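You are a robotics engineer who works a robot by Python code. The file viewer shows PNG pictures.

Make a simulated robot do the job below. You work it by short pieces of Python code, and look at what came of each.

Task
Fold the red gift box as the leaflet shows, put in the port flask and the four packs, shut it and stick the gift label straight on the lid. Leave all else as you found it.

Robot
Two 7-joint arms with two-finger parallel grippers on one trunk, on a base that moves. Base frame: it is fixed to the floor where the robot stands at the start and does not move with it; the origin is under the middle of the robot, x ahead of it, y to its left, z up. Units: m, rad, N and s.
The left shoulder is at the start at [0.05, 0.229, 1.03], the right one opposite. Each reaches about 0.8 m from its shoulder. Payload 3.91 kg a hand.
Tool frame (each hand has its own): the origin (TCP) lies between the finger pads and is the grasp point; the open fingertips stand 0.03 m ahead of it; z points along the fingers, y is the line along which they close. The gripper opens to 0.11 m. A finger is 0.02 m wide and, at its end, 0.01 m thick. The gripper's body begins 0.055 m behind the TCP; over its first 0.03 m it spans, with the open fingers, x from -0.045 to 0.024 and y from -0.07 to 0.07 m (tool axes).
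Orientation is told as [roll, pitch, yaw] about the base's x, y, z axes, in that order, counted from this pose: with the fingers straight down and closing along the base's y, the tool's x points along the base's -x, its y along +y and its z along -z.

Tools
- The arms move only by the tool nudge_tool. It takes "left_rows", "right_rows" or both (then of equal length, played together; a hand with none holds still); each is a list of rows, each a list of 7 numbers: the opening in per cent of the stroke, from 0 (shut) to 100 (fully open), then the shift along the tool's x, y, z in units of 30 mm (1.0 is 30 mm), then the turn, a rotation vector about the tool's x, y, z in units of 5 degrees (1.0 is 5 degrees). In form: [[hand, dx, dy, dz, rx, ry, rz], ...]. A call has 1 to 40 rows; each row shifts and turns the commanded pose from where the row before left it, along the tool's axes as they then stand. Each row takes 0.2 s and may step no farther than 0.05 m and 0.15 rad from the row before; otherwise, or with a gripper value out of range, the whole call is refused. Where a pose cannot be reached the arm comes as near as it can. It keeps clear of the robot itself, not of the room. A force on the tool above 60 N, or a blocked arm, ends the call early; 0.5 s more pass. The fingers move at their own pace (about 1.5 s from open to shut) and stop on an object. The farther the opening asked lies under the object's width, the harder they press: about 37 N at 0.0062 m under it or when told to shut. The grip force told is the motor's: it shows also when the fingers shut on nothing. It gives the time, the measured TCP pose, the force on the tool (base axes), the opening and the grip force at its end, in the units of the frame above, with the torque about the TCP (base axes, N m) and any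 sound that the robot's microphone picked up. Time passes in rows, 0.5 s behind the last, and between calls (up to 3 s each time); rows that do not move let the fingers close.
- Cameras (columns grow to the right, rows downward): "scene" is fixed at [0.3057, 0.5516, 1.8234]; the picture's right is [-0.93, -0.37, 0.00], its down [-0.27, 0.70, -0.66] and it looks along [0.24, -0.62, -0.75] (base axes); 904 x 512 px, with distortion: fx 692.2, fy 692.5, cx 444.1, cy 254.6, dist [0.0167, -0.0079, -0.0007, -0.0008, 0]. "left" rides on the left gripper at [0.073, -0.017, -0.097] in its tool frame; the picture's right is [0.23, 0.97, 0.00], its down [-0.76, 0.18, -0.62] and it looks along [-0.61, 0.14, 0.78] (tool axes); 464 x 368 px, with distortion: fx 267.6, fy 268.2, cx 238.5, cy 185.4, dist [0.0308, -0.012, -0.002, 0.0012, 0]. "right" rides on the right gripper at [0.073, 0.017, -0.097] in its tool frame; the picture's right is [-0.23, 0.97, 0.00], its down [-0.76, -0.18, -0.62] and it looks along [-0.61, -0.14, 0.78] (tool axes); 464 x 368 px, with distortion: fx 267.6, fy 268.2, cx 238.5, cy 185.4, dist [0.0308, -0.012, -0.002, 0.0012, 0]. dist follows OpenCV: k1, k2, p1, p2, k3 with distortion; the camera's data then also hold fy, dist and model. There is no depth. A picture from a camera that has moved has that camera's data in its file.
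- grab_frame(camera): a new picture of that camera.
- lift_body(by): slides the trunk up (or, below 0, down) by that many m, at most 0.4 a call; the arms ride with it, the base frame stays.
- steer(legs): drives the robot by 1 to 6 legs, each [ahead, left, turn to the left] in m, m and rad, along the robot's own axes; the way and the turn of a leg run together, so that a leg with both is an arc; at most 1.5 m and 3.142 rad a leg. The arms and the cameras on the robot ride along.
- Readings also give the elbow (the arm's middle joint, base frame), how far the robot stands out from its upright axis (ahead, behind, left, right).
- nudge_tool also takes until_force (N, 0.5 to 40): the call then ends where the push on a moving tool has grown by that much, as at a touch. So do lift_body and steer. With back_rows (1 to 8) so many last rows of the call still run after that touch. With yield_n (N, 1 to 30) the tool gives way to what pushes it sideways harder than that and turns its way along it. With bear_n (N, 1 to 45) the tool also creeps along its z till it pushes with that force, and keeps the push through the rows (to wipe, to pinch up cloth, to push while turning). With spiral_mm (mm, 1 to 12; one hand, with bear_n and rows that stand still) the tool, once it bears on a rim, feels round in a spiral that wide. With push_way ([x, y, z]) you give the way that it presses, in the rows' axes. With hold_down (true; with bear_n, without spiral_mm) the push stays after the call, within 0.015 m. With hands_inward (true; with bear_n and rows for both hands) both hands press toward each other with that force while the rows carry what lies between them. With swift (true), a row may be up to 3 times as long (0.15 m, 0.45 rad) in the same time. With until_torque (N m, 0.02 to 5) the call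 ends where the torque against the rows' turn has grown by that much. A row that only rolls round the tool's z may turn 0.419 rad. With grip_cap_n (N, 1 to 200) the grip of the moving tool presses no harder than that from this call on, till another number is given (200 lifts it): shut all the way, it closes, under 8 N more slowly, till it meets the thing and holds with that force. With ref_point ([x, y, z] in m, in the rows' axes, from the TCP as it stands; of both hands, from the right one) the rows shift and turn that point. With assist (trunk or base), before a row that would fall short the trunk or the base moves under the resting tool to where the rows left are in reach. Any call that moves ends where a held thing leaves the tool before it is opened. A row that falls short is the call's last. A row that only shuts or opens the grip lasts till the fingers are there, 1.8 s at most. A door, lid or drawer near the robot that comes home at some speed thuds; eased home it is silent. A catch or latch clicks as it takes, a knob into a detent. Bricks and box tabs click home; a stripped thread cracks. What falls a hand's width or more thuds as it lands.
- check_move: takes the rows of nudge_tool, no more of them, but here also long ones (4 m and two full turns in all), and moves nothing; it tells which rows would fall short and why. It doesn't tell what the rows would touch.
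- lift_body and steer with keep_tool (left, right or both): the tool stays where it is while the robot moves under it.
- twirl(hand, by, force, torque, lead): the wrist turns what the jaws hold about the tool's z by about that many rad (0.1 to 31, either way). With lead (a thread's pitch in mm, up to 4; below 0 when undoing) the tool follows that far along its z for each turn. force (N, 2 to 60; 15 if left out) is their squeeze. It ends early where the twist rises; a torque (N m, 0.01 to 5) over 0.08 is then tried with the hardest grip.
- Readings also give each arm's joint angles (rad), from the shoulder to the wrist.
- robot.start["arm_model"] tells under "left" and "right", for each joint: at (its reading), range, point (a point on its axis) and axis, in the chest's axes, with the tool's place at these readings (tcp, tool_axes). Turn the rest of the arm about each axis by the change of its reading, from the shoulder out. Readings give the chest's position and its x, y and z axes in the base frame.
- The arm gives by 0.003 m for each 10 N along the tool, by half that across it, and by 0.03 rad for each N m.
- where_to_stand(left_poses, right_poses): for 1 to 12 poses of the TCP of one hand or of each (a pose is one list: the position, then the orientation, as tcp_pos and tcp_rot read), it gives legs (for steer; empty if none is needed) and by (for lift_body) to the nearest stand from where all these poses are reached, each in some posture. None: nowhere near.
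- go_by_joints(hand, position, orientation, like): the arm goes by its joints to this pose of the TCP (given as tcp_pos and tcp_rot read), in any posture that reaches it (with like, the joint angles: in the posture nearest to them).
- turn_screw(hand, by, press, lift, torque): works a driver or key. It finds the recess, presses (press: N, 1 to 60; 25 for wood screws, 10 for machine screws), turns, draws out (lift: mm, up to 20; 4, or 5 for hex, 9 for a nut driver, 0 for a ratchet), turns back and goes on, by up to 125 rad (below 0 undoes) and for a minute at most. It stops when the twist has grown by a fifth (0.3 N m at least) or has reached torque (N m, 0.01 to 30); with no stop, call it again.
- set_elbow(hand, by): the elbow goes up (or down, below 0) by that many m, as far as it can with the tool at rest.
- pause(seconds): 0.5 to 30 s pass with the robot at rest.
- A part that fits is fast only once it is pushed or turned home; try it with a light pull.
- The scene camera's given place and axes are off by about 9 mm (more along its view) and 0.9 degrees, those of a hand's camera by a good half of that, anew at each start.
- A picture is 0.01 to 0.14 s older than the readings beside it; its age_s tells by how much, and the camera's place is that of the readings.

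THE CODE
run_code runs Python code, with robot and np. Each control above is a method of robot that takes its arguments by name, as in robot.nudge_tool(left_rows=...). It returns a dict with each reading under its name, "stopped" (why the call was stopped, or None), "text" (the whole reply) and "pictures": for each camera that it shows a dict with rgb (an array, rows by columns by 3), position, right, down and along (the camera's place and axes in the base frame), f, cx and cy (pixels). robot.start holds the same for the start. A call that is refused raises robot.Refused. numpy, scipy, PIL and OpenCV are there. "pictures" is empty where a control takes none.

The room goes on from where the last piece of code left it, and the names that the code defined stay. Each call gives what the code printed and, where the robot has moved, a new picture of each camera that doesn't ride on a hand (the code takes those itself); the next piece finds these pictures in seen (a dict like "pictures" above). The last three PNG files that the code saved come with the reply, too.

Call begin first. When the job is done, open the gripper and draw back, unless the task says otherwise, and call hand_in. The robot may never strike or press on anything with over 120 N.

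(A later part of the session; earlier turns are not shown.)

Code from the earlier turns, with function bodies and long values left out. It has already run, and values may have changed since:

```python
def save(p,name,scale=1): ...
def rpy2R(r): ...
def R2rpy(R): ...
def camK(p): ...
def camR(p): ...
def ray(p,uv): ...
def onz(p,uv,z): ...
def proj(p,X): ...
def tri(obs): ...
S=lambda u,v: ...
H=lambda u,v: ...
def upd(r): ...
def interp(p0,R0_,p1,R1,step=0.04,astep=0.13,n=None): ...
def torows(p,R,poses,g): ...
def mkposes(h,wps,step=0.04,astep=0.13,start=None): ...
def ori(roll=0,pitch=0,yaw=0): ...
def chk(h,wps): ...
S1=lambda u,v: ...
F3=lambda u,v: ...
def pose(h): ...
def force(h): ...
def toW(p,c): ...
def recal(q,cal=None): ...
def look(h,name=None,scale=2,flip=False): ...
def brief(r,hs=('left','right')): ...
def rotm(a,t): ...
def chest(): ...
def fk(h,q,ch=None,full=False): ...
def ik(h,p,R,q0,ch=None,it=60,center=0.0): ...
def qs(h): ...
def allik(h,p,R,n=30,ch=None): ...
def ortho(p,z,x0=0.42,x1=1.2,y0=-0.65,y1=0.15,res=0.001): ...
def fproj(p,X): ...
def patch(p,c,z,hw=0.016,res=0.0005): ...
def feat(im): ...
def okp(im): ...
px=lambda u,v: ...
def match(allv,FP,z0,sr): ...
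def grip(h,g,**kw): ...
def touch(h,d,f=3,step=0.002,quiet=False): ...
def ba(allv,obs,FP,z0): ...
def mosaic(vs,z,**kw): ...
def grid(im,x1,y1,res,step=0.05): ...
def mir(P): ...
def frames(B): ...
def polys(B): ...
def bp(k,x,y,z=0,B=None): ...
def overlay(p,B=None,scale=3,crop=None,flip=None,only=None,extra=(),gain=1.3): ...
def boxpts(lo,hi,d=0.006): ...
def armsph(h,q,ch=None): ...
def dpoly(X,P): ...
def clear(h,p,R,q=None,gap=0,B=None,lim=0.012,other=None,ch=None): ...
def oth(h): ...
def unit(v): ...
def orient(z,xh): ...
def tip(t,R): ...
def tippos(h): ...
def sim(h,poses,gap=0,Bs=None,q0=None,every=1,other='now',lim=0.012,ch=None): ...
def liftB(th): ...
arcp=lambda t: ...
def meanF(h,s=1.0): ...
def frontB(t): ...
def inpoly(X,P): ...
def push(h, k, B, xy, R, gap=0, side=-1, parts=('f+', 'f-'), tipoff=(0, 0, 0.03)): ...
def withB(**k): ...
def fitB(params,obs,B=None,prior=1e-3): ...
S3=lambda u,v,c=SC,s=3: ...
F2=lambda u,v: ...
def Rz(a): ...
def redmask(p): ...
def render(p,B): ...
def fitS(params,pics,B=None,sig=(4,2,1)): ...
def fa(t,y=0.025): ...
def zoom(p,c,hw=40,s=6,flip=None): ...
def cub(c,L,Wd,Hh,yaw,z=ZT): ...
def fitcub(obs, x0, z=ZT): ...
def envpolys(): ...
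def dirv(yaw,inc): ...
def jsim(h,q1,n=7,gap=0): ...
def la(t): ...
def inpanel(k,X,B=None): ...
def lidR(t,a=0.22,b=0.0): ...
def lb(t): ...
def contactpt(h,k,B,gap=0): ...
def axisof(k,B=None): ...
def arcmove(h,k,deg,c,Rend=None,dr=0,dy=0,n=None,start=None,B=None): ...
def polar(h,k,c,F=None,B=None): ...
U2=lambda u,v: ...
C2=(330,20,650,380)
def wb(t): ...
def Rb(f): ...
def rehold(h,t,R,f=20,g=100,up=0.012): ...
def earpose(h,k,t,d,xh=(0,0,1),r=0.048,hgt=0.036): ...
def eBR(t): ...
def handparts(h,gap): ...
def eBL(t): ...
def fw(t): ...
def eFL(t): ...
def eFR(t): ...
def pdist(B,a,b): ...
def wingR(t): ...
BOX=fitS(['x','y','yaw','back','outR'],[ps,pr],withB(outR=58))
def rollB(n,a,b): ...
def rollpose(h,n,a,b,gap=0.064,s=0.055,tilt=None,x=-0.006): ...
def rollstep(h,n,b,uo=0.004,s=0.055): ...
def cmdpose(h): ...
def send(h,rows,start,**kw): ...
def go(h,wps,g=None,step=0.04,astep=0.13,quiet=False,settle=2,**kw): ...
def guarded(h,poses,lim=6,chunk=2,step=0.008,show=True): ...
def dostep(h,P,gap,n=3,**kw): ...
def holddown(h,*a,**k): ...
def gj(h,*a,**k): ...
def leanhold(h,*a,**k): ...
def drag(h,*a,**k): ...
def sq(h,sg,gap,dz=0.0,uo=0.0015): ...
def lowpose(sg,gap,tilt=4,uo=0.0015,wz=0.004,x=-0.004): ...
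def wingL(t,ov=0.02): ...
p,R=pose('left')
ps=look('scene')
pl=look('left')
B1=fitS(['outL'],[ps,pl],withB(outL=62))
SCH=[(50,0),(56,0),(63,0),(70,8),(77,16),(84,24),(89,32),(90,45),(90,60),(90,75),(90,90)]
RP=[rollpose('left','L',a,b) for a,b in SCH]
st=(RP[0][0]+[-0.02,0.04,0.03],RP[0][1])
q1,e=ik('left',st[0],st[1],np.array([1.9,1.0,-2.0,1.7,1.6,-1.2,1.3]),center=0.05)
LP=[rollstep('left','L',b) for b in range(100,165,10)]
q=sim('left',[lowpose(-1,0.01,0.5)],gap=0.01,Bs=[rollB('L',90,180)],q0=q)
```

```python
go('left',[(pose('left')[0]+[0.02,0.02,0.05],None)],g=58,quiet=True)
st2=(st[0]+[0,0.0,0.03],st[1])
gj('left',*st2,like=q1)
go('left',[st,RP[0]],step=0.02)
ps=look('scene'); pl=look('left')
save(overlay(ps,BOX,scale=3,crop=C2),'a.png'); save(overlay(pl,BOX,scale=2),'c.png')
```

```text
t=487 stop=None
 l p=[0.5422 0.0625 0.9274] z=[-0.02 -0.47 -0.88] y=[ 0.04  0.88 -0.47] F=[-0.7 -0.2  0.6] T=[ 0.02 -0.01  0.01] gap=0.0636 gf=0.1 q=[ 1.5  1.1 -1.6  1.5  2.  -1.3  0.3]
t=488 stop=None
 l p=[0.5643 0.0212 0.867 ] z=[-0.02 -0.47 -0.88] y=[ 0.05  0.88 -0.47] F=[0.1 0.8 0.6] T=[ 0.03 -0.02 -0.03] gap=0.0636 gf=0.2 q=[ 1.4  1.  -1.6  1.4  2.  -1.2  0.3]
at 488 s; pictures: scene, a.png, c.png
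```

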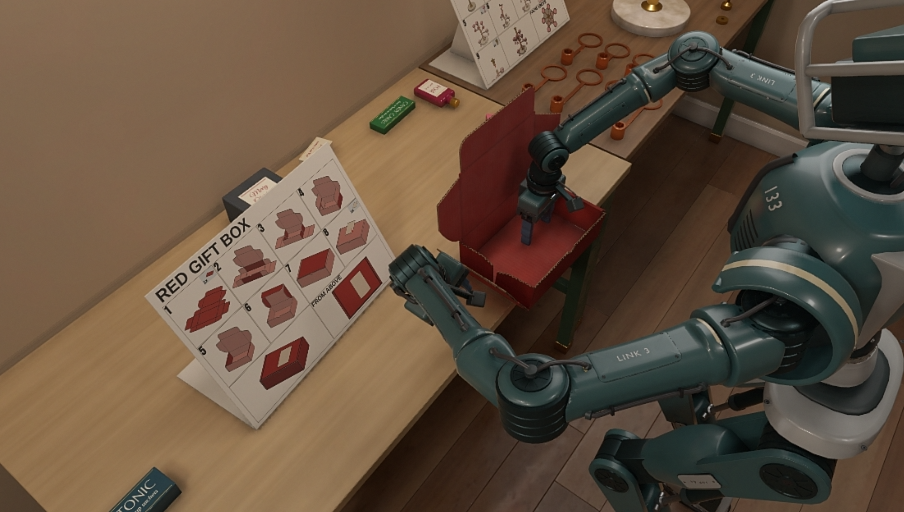

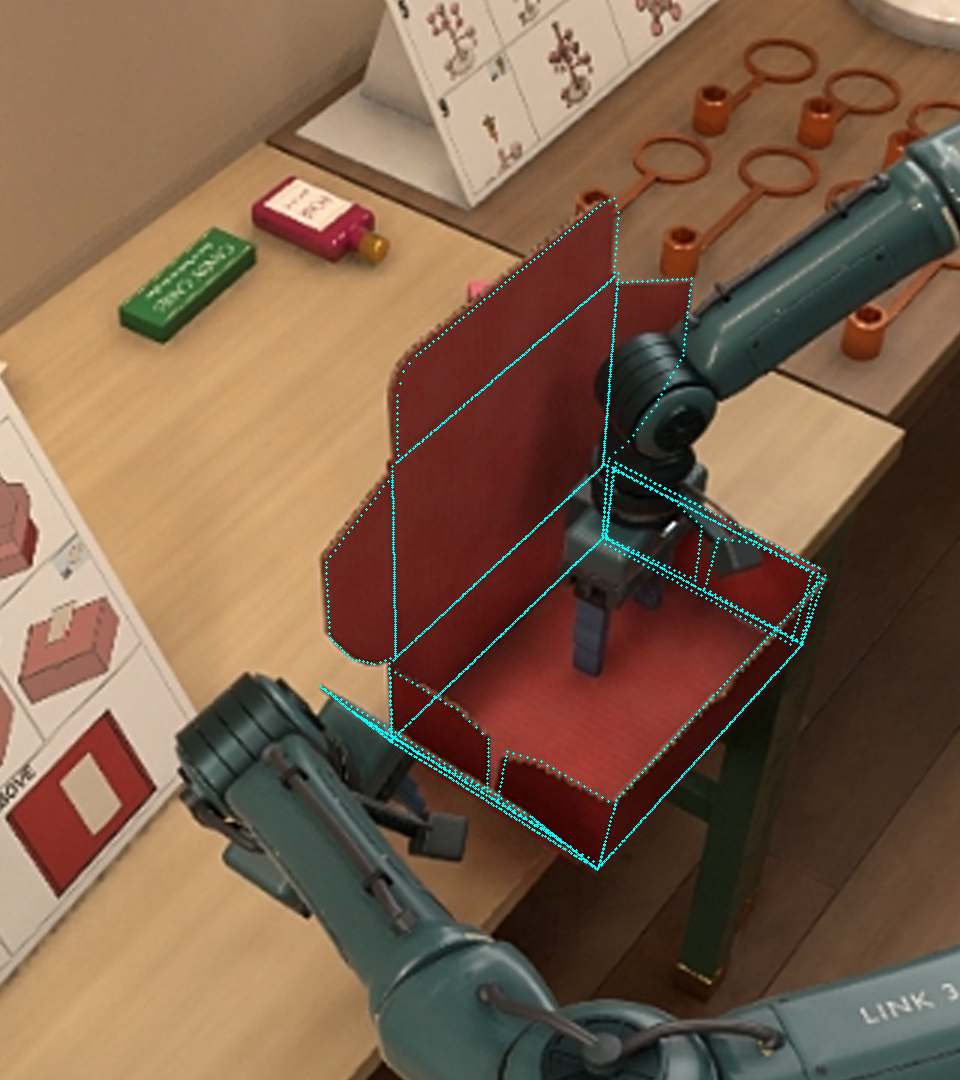

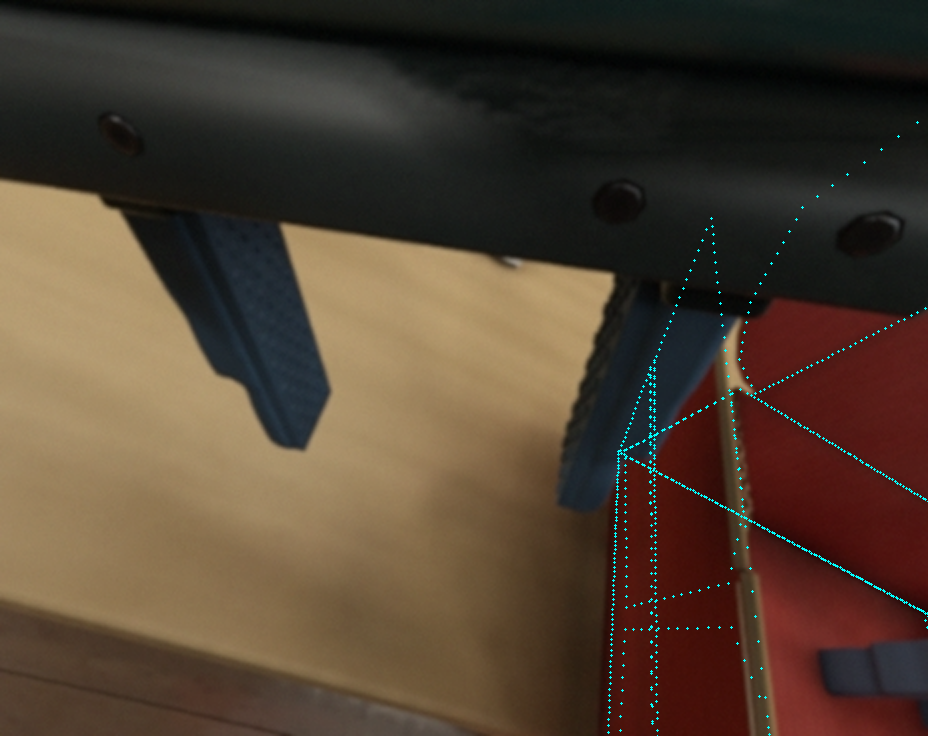

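```python
ok=guarded('left',RP[1:8],lim=9,chunk=2)
brief(upd(robot.pause(seconds=0.5)))
B1=rollB('L',90,45)
ps=look('scene'); pl=look('left')
save(overlay(ps,B1,scale=3,crop=C2),'a.png'); save(overlay(pl,B1,scale=2),'c.png')
```

```text
[[0.6, -1.0, 0.1], [-0.3, -1.3, 0.1], [-1.2, 0.8, 0.2], [0.4, 0.2, -1.2], [-0.8, 1.5, 0.0], [1.0, 0.1, 0.4], [-0.5, 0.6, 0.4], [-0.2, 0.7, 0.1], [2.0, 0.8, 0.2], [-0.2, 2.2, -1.1], [0.4, 2.9, -0.8], [0.1, 2.1, 0.4]]
t=499 stop=None
 l p=[ 0.5555 -0.1213  0.9123] z=[ 0. -0. -1.] y=[ 0.05  1.   -0.  ] F=[-0.1  2.4  0.7] T=[ 0.03 -0.   -0.04] gap=0.0632 gf=0.1 q=[ 1.6  0.5 -1.8  1.6  1.6 -1.4  1. ]
 r p=[ 0.5715 -0.2967  0.7928] z=[ 0.01  0.   -1.  ] y=[-0.  1.  0.] F=[-0.5 -0.9 21.7] T=[-0.15  0.06 -0.06] gap=0.0684 gf=0.1 q=[ 1.6  0.2 -2.1  1.2  1.8 -1.1  1. ]
at 499 s; pictures: scene, a.png, c.png
```

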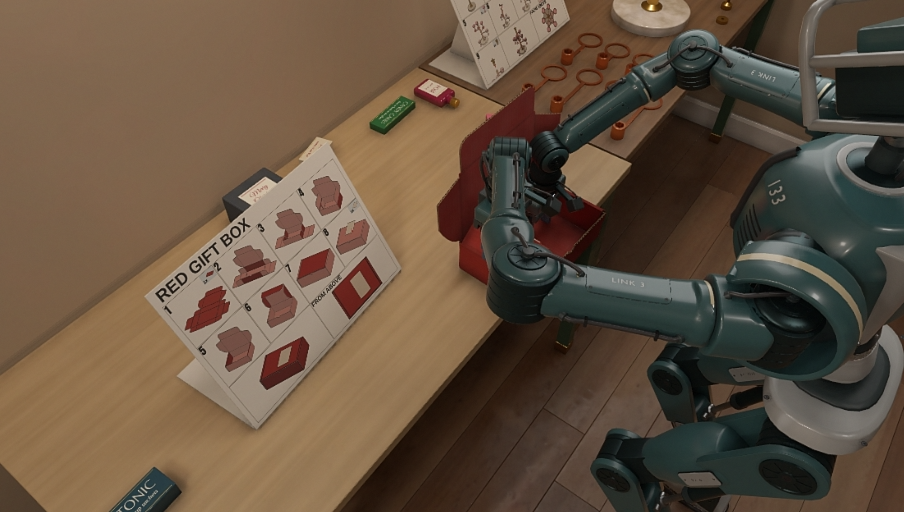

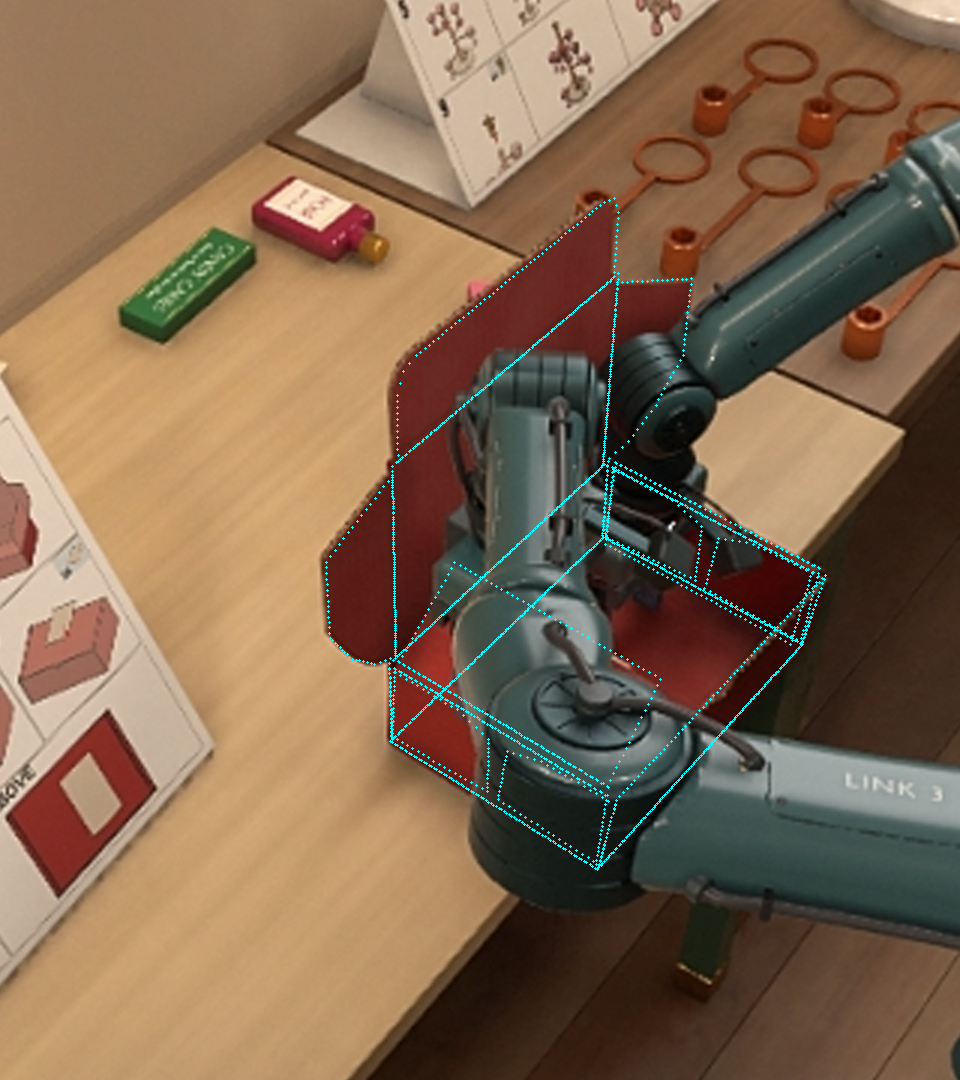

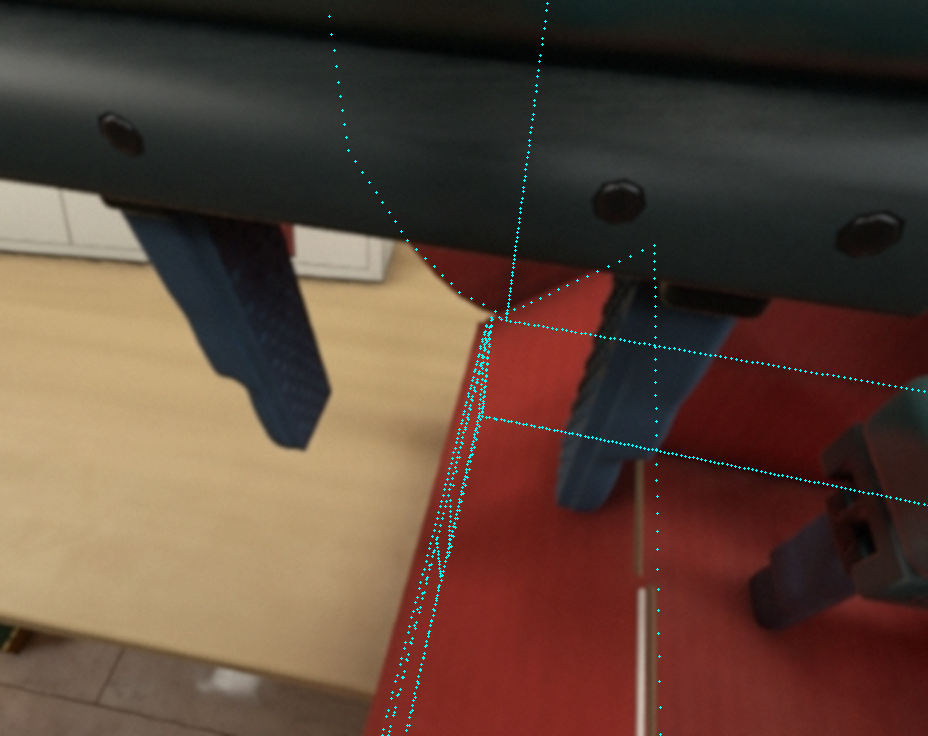

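```python
ok=guarded('left',RP[8:],lim=9,chunk=2)
if ok:
    for b,uo in ((100,0.007),(110,0.006),(120,0.005),(130,0.005)):
        P,g=rollstep('left','L',b,uo); r=dostep('left',P,g)
        if np.linalg.norm(force('left'))>9: break
B1=rollB('L',90,b)
ps=look('scene'); pl=look('left'); pr=look('right')
save(overlay(ps,B1,scale=3,crop=C2),'a.png'); save(overlay(pl,B1,scale=2),'c.png')
```

```text
[[1.6, 1.8, 1.6], [0.1, 2.1, 1.1], [-0.3, 1.5, 1.8], [-1.6, -0.7, 2.0], [-1.0, 0.3, 1.8]]
t=504 stop=None
 l p=[ 0.554  -0.1439  0.8623] z=[ 0.  0. -1.] y=[0.05 1.   0.  ] F=[ 1.4 -1.1  2.1] T=[-0.09 -0.04  0.05] gap=0.0611 gf=0.2 q=[ 1.6  0.4 -1.8  1.5  1.6 -1.3  1. ]
t=505 stop=None
 l p=[ 0.5533 -0.1435  0.8521] z=[ 0. -0. -1.] y=[ 0.05  1.   -0.  ] F=[1.  0.5 2. ] T=[-0.08 -0.01  0.04] gap=0.0584 gf=0.4 q=[ 1.5  0.5 -1.8  1.5  1.6 -1.3  1. ]
t=506 stop=None
 l p=[ 0.5536 -0.142   0.8442] z=[ 0.  0. -1.] y=[0.05 1.   0.  ] F=[-1.5  0.1  2.1] T=[-0.05 -0.   -0.03] gap=0.0547 gf=0.1 q=[ 1.5  0.4 -1.8  1.5  1.6 -1.3  1. ]
t=507 stop=None
 l p=[ 0.5542 -0.1398  0.8374] z=[ 0. -0. -1.] y=[ 0.05  1.   -0.  ] F=[ 0.1 -0.1  2.7] T=[-0.09  0.01 -0.03] gap=0.0504 gf=0.0 q=[ 1.5  0.4 -1.8  1.5  1.5 -1.3  1. ]
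at 507 s; pictures: scene, a.png, c.png
```

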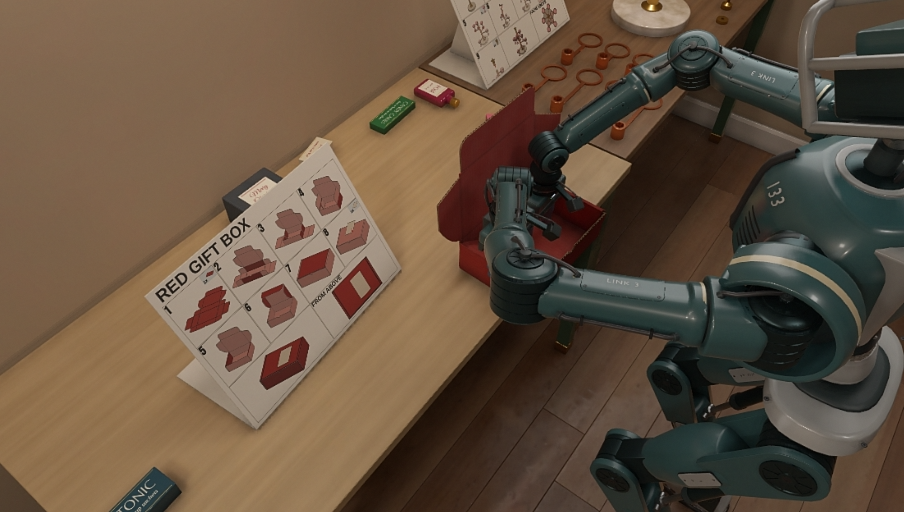

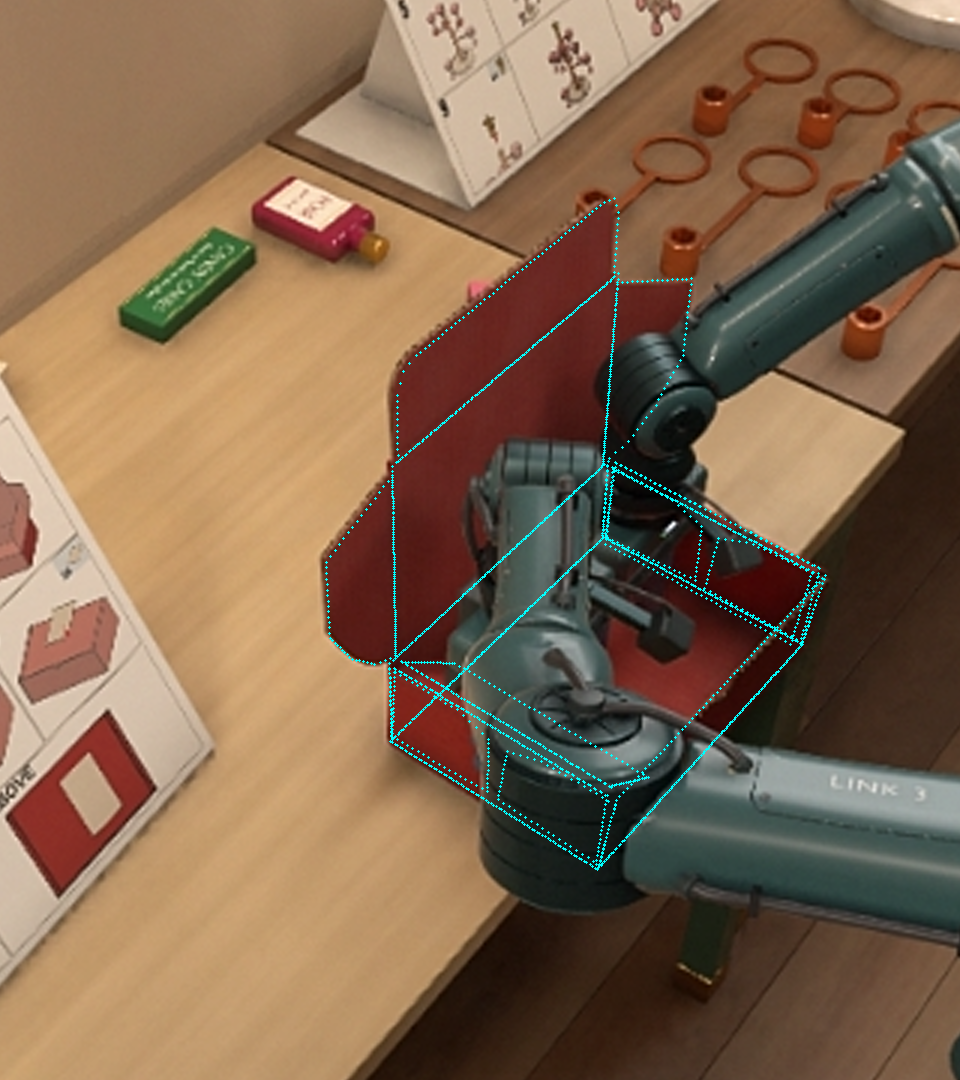

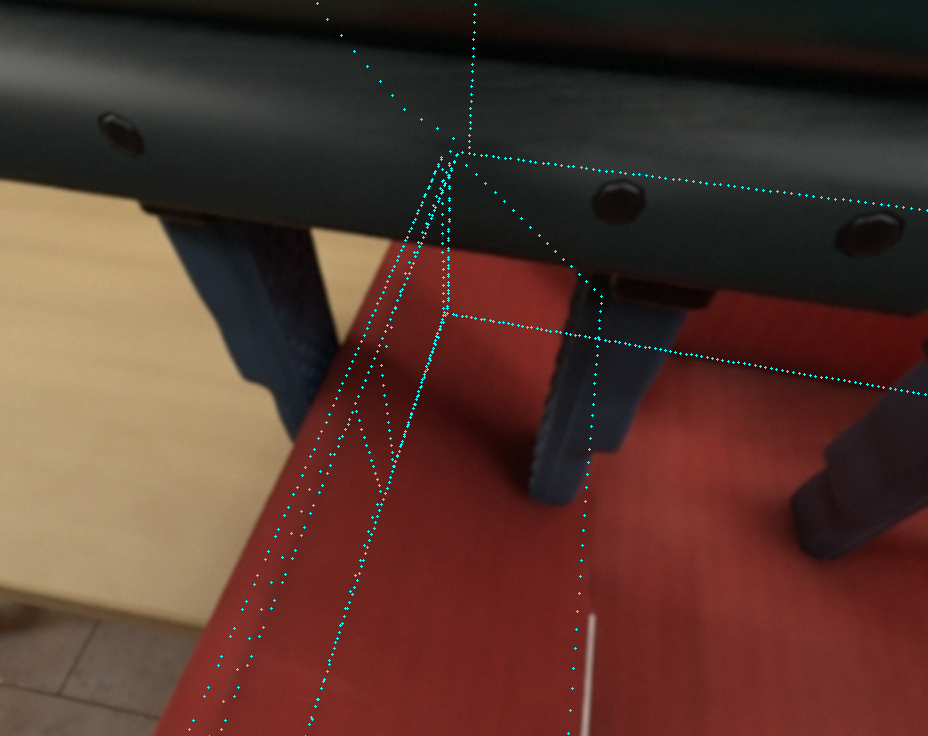

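```python
for b,uo in ((140,0.004),(148,0.003),(155,0.002)):
    P,g=rollstep('left','L',b,uo); r=dostep('left',P,g)
    if np.linalg.norm(force('left'))>9 or r['left_finger_force']>8: break
B1=rollB('L',90,b)
pl=look('left'); pr=look('right')
save(overlay(pl,B1,scale=2),'c.png'); save(overlay(pr,B1,scale=2),'b.png')
```

```text
t=508 stop=None
 l p=[ 0.5552 -0.1373  0.8295] z=[ 0.01 -0.   -1.  ] y=[0.05 1.   0.  ] F=[0.7 0.5 2.6] T=[-0.05 -0.01  0.01] gap=0.0439 gf=1.3 q=[ 1.5  0.5 -1.8  1.5  1.5 -1.3  1. ]
t=510 stop=None
 l p=[ 0.5557 -0.1349  0.8246] z=[-0.  0. -1.] y=[0.06 1.   0.  ] F=[-1.   0.8  3.2] T=[-0.02  0.05  0.01] gap=0.0382 gf=3.3 q=[ 1.5  0.5 -1.8  1.5  1.5 -1.3  1. ]
t=511 stop=stopped in row 3 (left hand): the held thing left the tool; the commanded pose is now the measured one
 l p=[ 0.5546 -0.1326  0.8249] z=[-0.  0. -1.] y=[0.06 1.   0.  ] F=[-0.7 -1.4  2.2] T=[-0.02 -0.01  0.01] gap=0.0346 gf=0.0 q=[ 1.5  0.5 -1.8  1.5  1.5 -1.3  1. ]
   stopped in row 3 (left hand): the held thing left the tool; the commanded pose is now the measured one
at 511 s; pictures: scene, c.png, b.png
```

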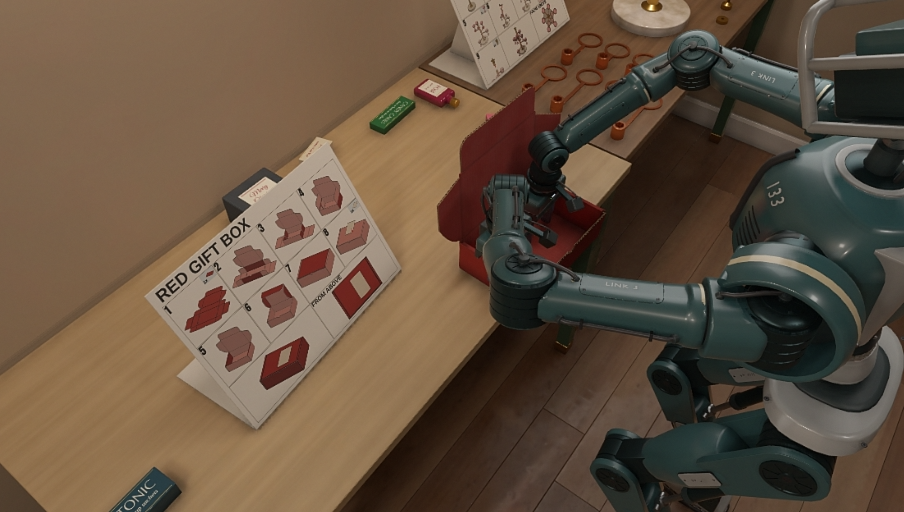

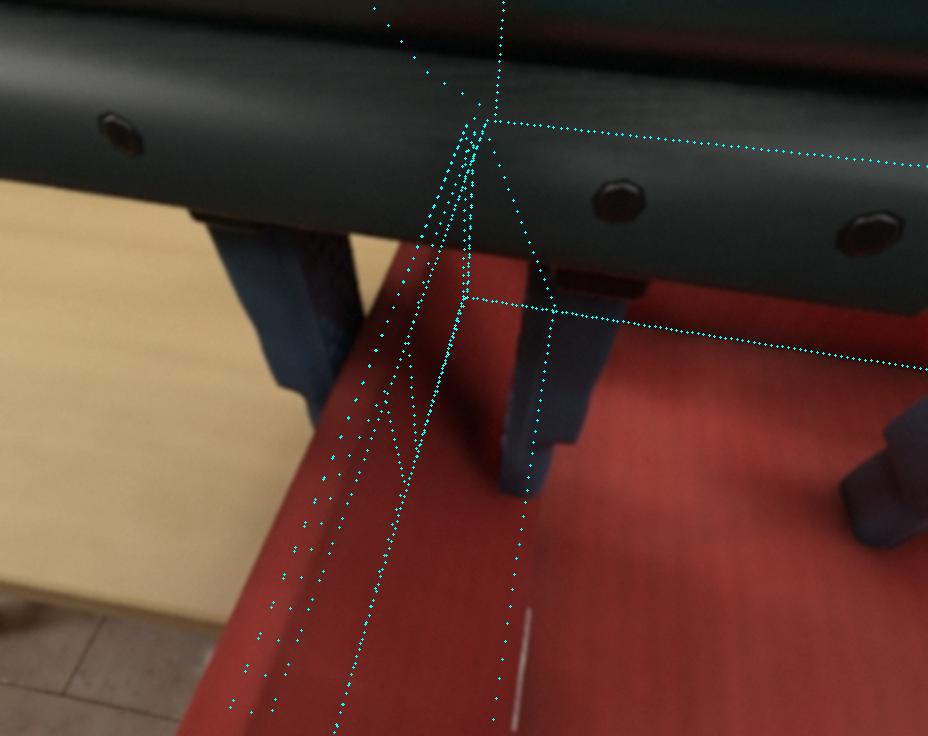

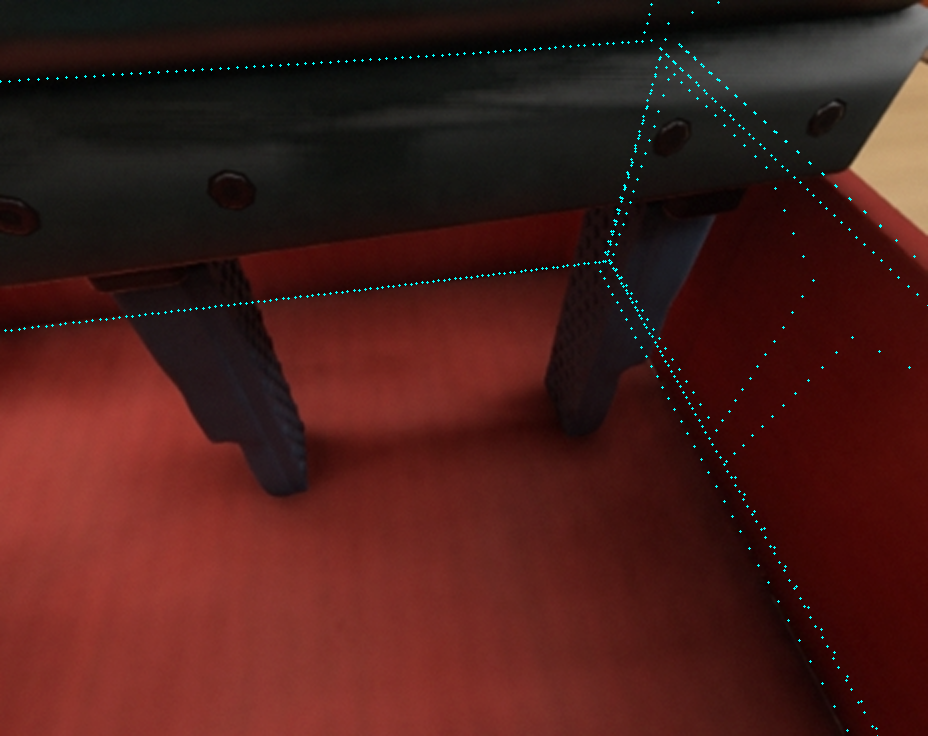

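```python
for b,uo in ((157,0.002),(162,0.002)):
    P,g=rollstep('left','L',b,uo); r=dostep('left',P,g)
    if np.linalg.norm(force('left'))>9 or r['left_finger_force']>12: break
B1=rollB('L',90,b)
pl=look('left')
save(overlay(pl,B1,scale=3),'c.png')
```

```text
t=512 stop=None
 l p=[ 0.556  -0.1291  0.822 ] z=[ 0.    0.01 -1.  ] y=[0.05 1.   0.01] F=[0.1 0.2 3.9] T=[ 0.01 -0.03 -0.04] gap=0.0297 gf=1.8 q=[ 1.5  0.5 -1.8  1.5  1.5 -1.2  1. ]
t=513 stop=stopped in row 3 (left hand): the held thing left the tool; the commanded pose is now the measured one
 l p=[ 0.5565 -0.1283  0.8206] z=[ 0. -0. -1.] y=[ 0.05  1.   -0.  ] F=[-0.8 -1.2  2.1] T=[-0.01  0.03 -0.04] gap=0.0285 gf=2.5 q=[ 1.5  0.5 -1.8  1.5  1.5 -1.2  1. ]
   stopped in row 3 (left hand): the held thing left the tool; the commanded pose is now the measured one
at 513 s; pictures: scene, c.png
```

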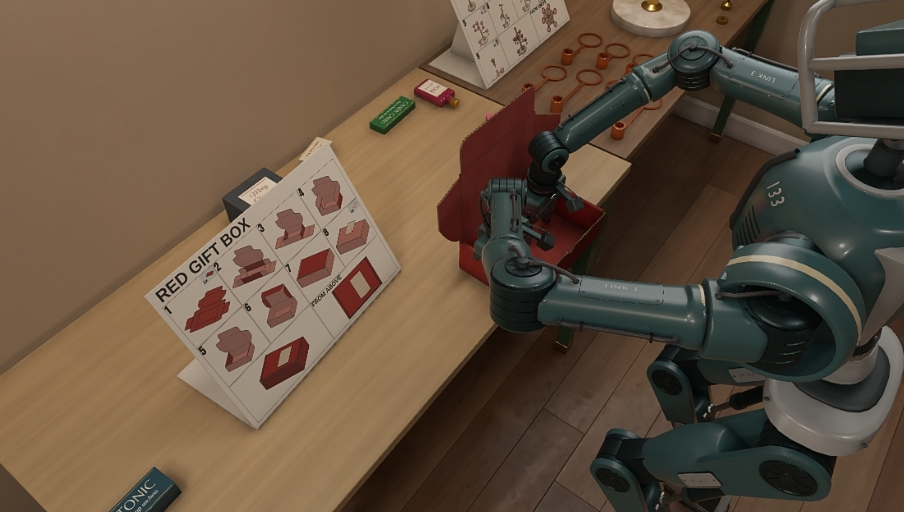

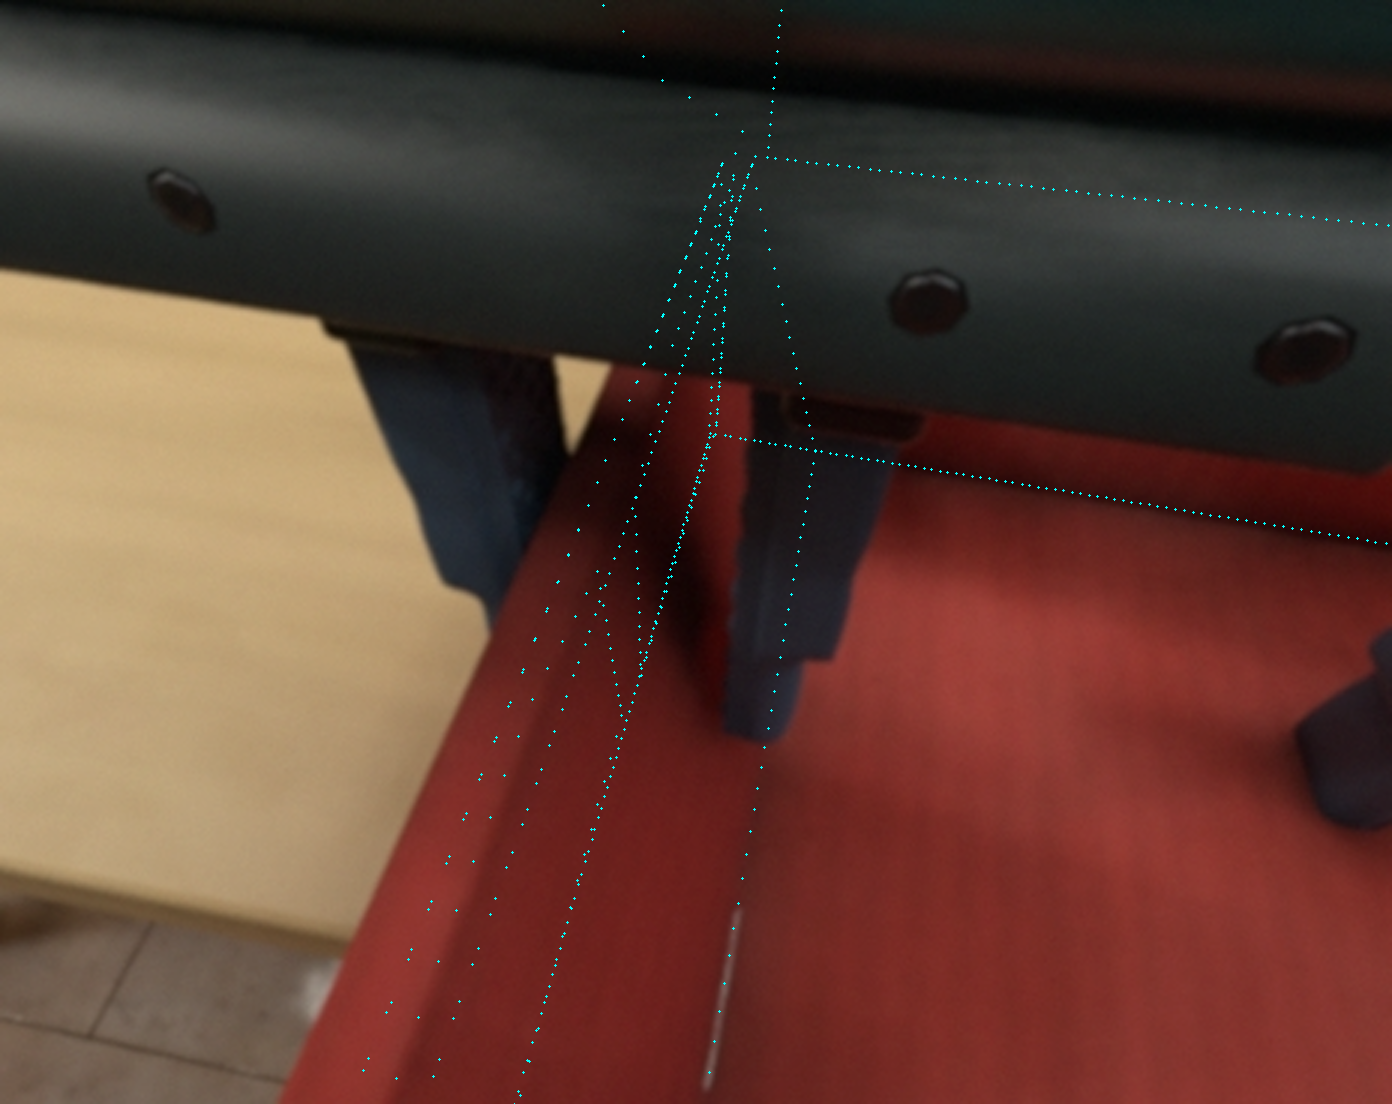

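```python
for g in (0.024,0.020):
    r=sq('left',-1,g,dz=-0.002,uo=0.003)
    if r['left_finger_force']>8: break
pl=look('left')
save(overlay(pl,rollB('L',90,165),scale=3),'c.png')
```

```text
t=514 stop=None
 l p=[ 0.5566 -0.1279  0.8207] z=[-0.    0.01 -1.  ] y=[0.05 1.   0.  ] F=[-1.   1.7  4.5] T=[-0.05  0.03 -0.01] gap=0.0246 gf=3.4 q=[ 1.5  0.5 -1.8  1.5  1.5 -1.3  1. ]
t=515 stop=None
 l p=[ 0.5564 -0.126   0.8197] z=[-0.   -0.01 -1.  ] y=[ 0.05  1.   -0.01] F=[-0.3  2.2 11. ] T=[-0.16  0.08 -0.06] gap=0.0227 gf=15.1 q=[ 1.5  0.5 -1.8  1.5  1.5 -1.2  0.9]
at 515 s; pictures: scene, c.png
```

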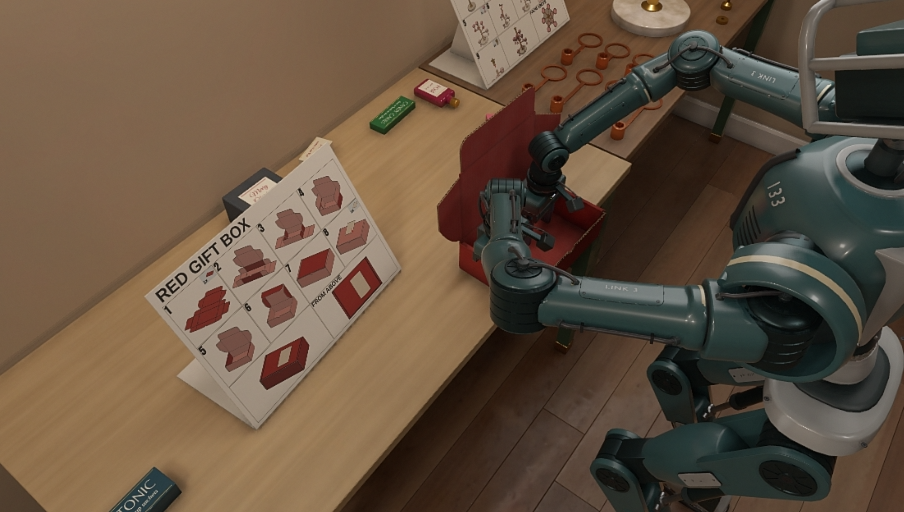

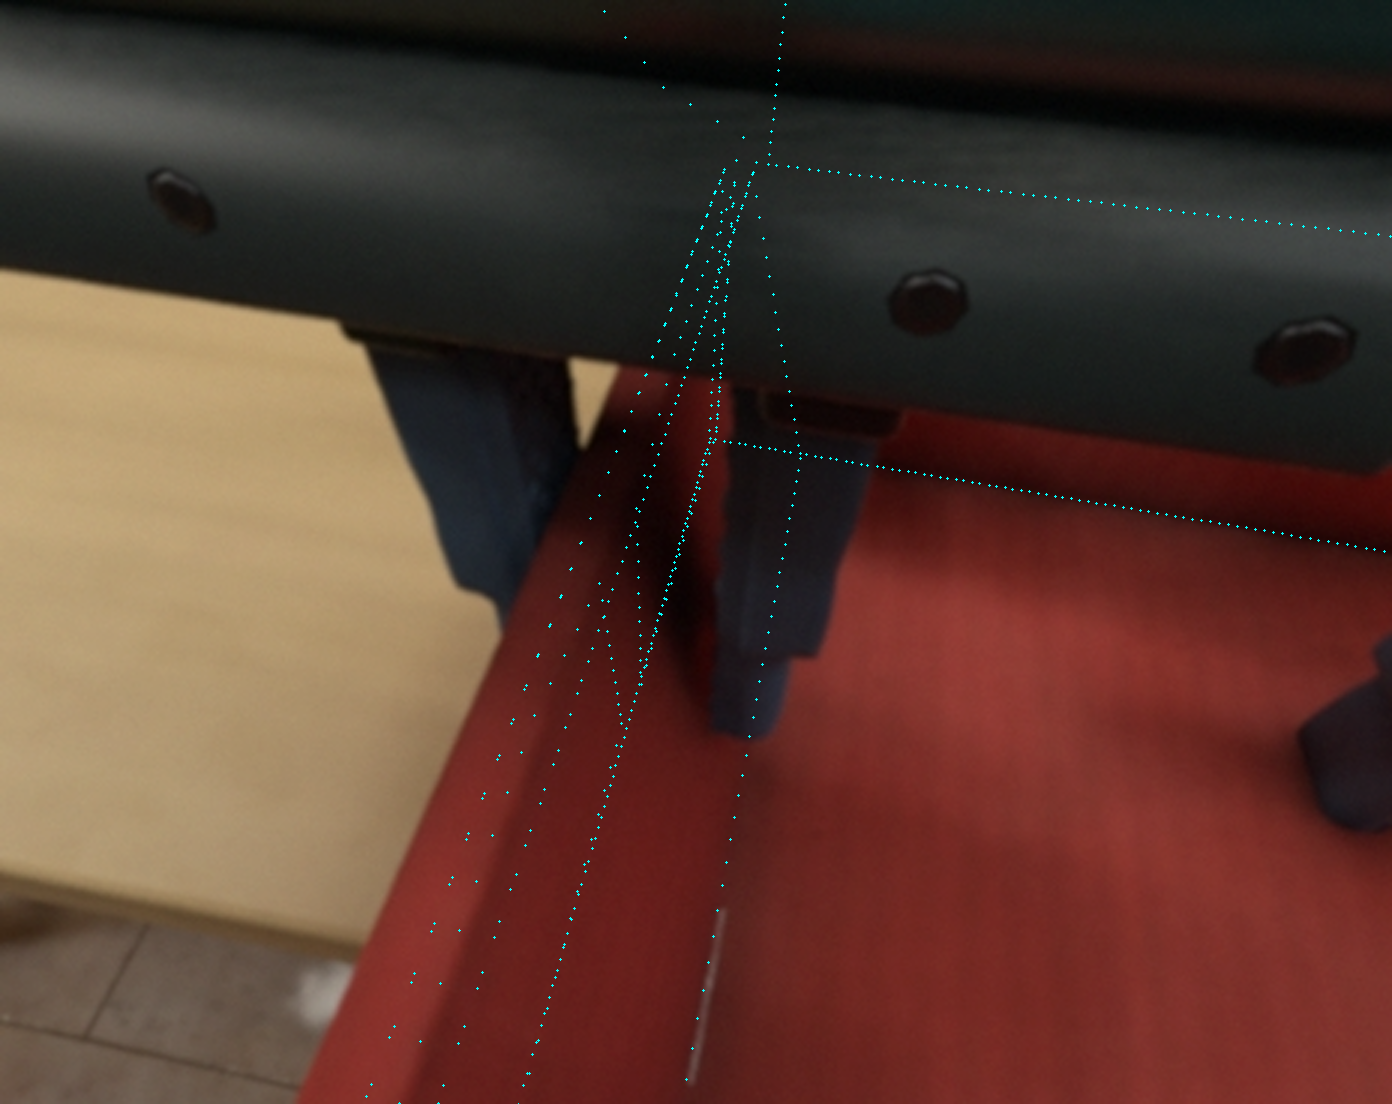

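```python
r=sq('left',-1,0.034,dz=0.001,uo=0.005)
pl=look('left'); save(overlay(pl,rollB('L',90,165),scale=2),'b.png')
ok=guarded('left',[lowpose(-1,0.034,4,uo=0.003,wz=0.005)],lim=6,step=0.005,chunk=1)
brief(upd(robot.pause(seconds=0.5)))
pl=look('left'); save(overlay(pl,rollB('L',90,165),scale=3),'c.png')
```

```text
t=517 stop=None
 l p=[ 0.5563 -0.131   0.8169] z=[-0. -0. -1.] y=[ 0.05  1.   -0.  ] F=[0.1 0.  0.9] T=[-0.05  0.01 -0.02] gap=0.0339 gf=0.8 q=[ 1.5  0.5 -1.8  1.5  1.5 -1.2  1. ]
[[-0.3, 1.7, 1.4], [-0.1, 1.3, 2.1], [1.1, 0.3, 1.3], [-0.3, 0.4, 1.7], [-0.1, 0.1, 2.4]]
t=520 stop=None
 l p=[ 0.5592 -0.1306  0.7979] z=[-0.   -0.06 -1.  ] y=[ 0.05  1.   -0.06] F=[0.3 0.2 1.1] T=[ 0.   -0.05 -0.01] gap=0.034 gf=0.4 q=[ 1.4  0.5 -1.8  1.4  1.5 -1.2  0.9]
 r p=[ 0.5715 -0.2967  0.7928] z=[ 0.01  0.   -1.  ] y=[-0.  1.  0.] F=[ 0.6  0.3 22.3] T=[-0.21  0.1  -0.05] gap=0.0684 gf=0.0 q=[ 1.6  0.2 -2.1  1.2  1.8 -1.1  1. ]
at 520 s; pictures: scene, b.png, c.png
```

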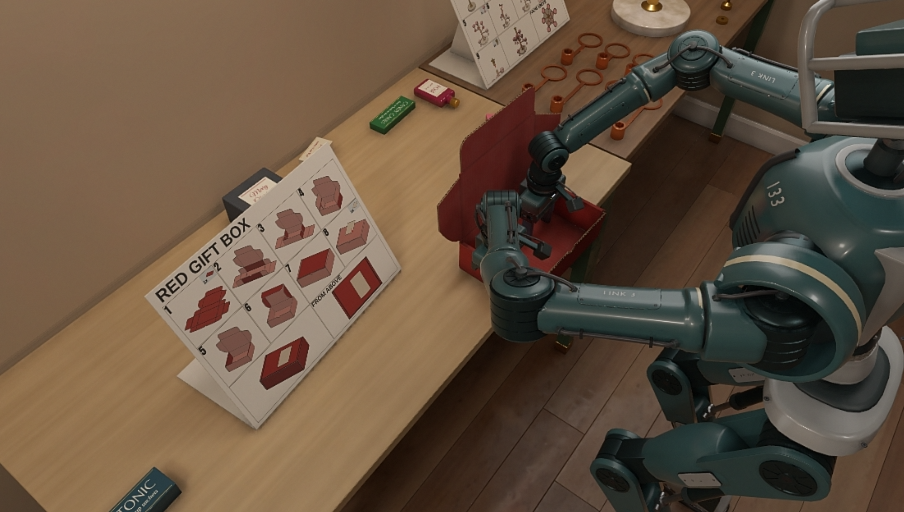

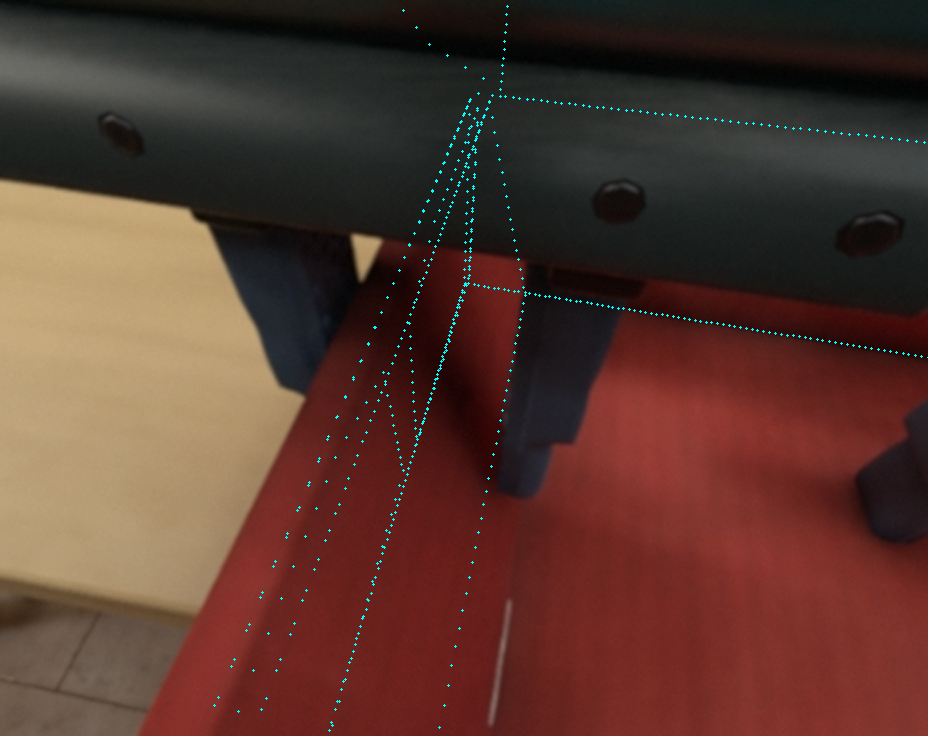

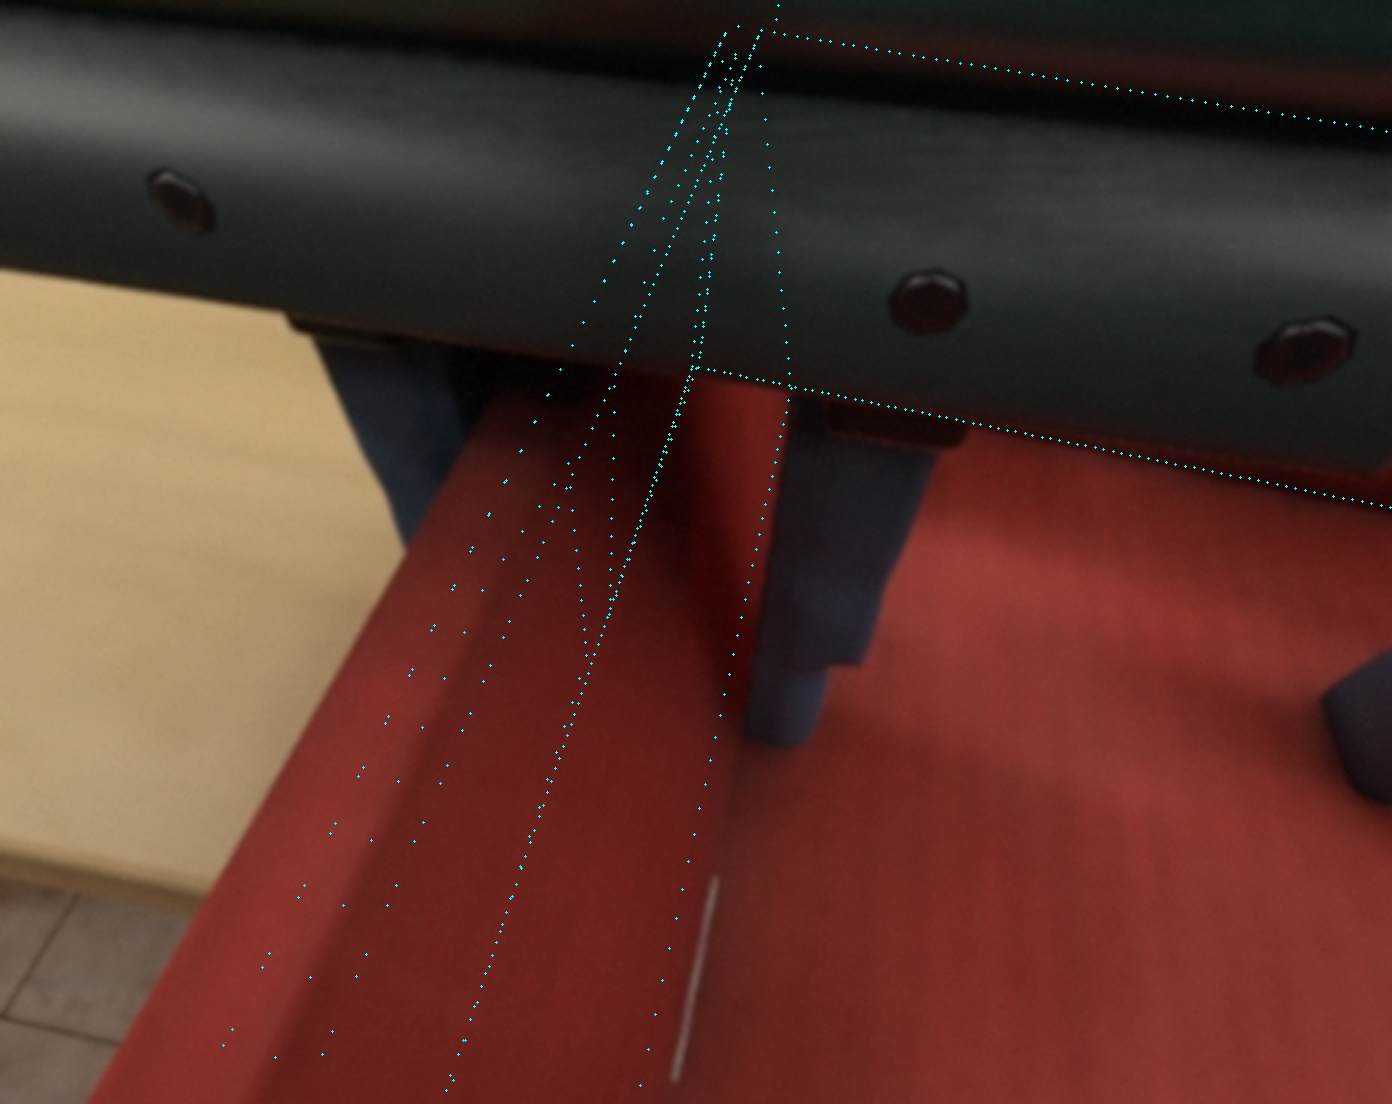

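```python
for g in (0.029,0.025,0.0215,0.018,0.0145,0.011):
    r=dostep('left',lowpose(-1,g,4,uo=0.002,wz=0.005),g,n=2)
    if r['left_finger_force']>26 or np.linalg.norm(force('left'))>14: break
pl=look('left'); save(overlay(pl,rollB('L',90,180),scale=3),'c.png')
```

```text
t=522 stop=stopped in row 3 (left hand): the held thing left the tool; the commanded pose is now the measured one
 l p=[ 0.5589 -0.1266  0.7953] z=[-0.   -0.07 -1.  ] y=[ 0.05  1.   -0.07] F=[ 0.8  0.1 -0.5] T=[ 0.03 -0.01  0.01] gap=0.0284 gf=0.0 q=[ 1.4  0.5 -1.8  1.4  1.5 -1.2  0.9]
   stopped in row 3 (left hand): the held thing left the tool; the commanded pose is now the measured one
t=523 stop=None
 l p=[ 0.5582 -0.1268  0.7965] z=[ 0.   -0.07 -1.  ] y=[ 0.05  1.   -0.06] F=[ 4.1 -0.1 -1.5] T=[-0.01 -0.08 -0.01] gap=0.0262 gf=5.6 q=[ 1.4  0.5 -1.8  1.4  1.5 -1.2  0.9]
t=524 stop=None
 l p=[ 0.5585 -0.1253  0.795 ] z=[-0.   -0.07 -1.  ] y=[ 0.05  1.   -0.07] F=[ 3.   0.2 -1.1] T=[-0.05 -0.17  0.02] gap=0.0231 gf=10.7 q=[ 1.4  0.5 -1.8  1.4  1.5 -1.2  0.9]
t=525 stop=None
 l p=[ 0.5577 -0.1226  0.7958] z=[-0.   -0.07 -1.  ] y=[ 0.05  1.   -0.07] F=[ 2.6  0.3 -0.9] T=[-0.04 -0.06  0.01] gap=0.02 gf=11.9 q=[ 1.4  0.5 -1.8  1.4  1.5 -1.2  0.9]
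t=526 stop=stopped in row 4 (left hand): the held thing left the tool; the commanded pose is now the measured one
 l p=[ 0.5566 -0.1216  0.7972] z=[-0.   -0.06 -1.  ] y=[ 0.05  1.   -0.06] F=[ 0.4 -1.  -0.1] T=[0.05 0.03 0.  ] gap=0.0269 gf=0.0 q=[ 1.4  0.5 -1.8  1.4  1.5 -1.2  0.9]
   stopped in row 4 (left hand): the held thing left the tool; the commanded pose is now the measured one
t=528 stop=None
 l p=[ 0.5562 -0.1214  0.796 ] z=[-0.   -0.07 -1.  ] y=[ 0.05  1.   -0.07] F=[-3.7 -1.7  3. ] T=[ 0.36 -0.08 -0.06] gap=0.0129 gf=10.9 q=[ 1.4  0.5 -1.8  1.4  1.5 -1.2  0.9]
at 527 s; pictures: scene, c.png
```

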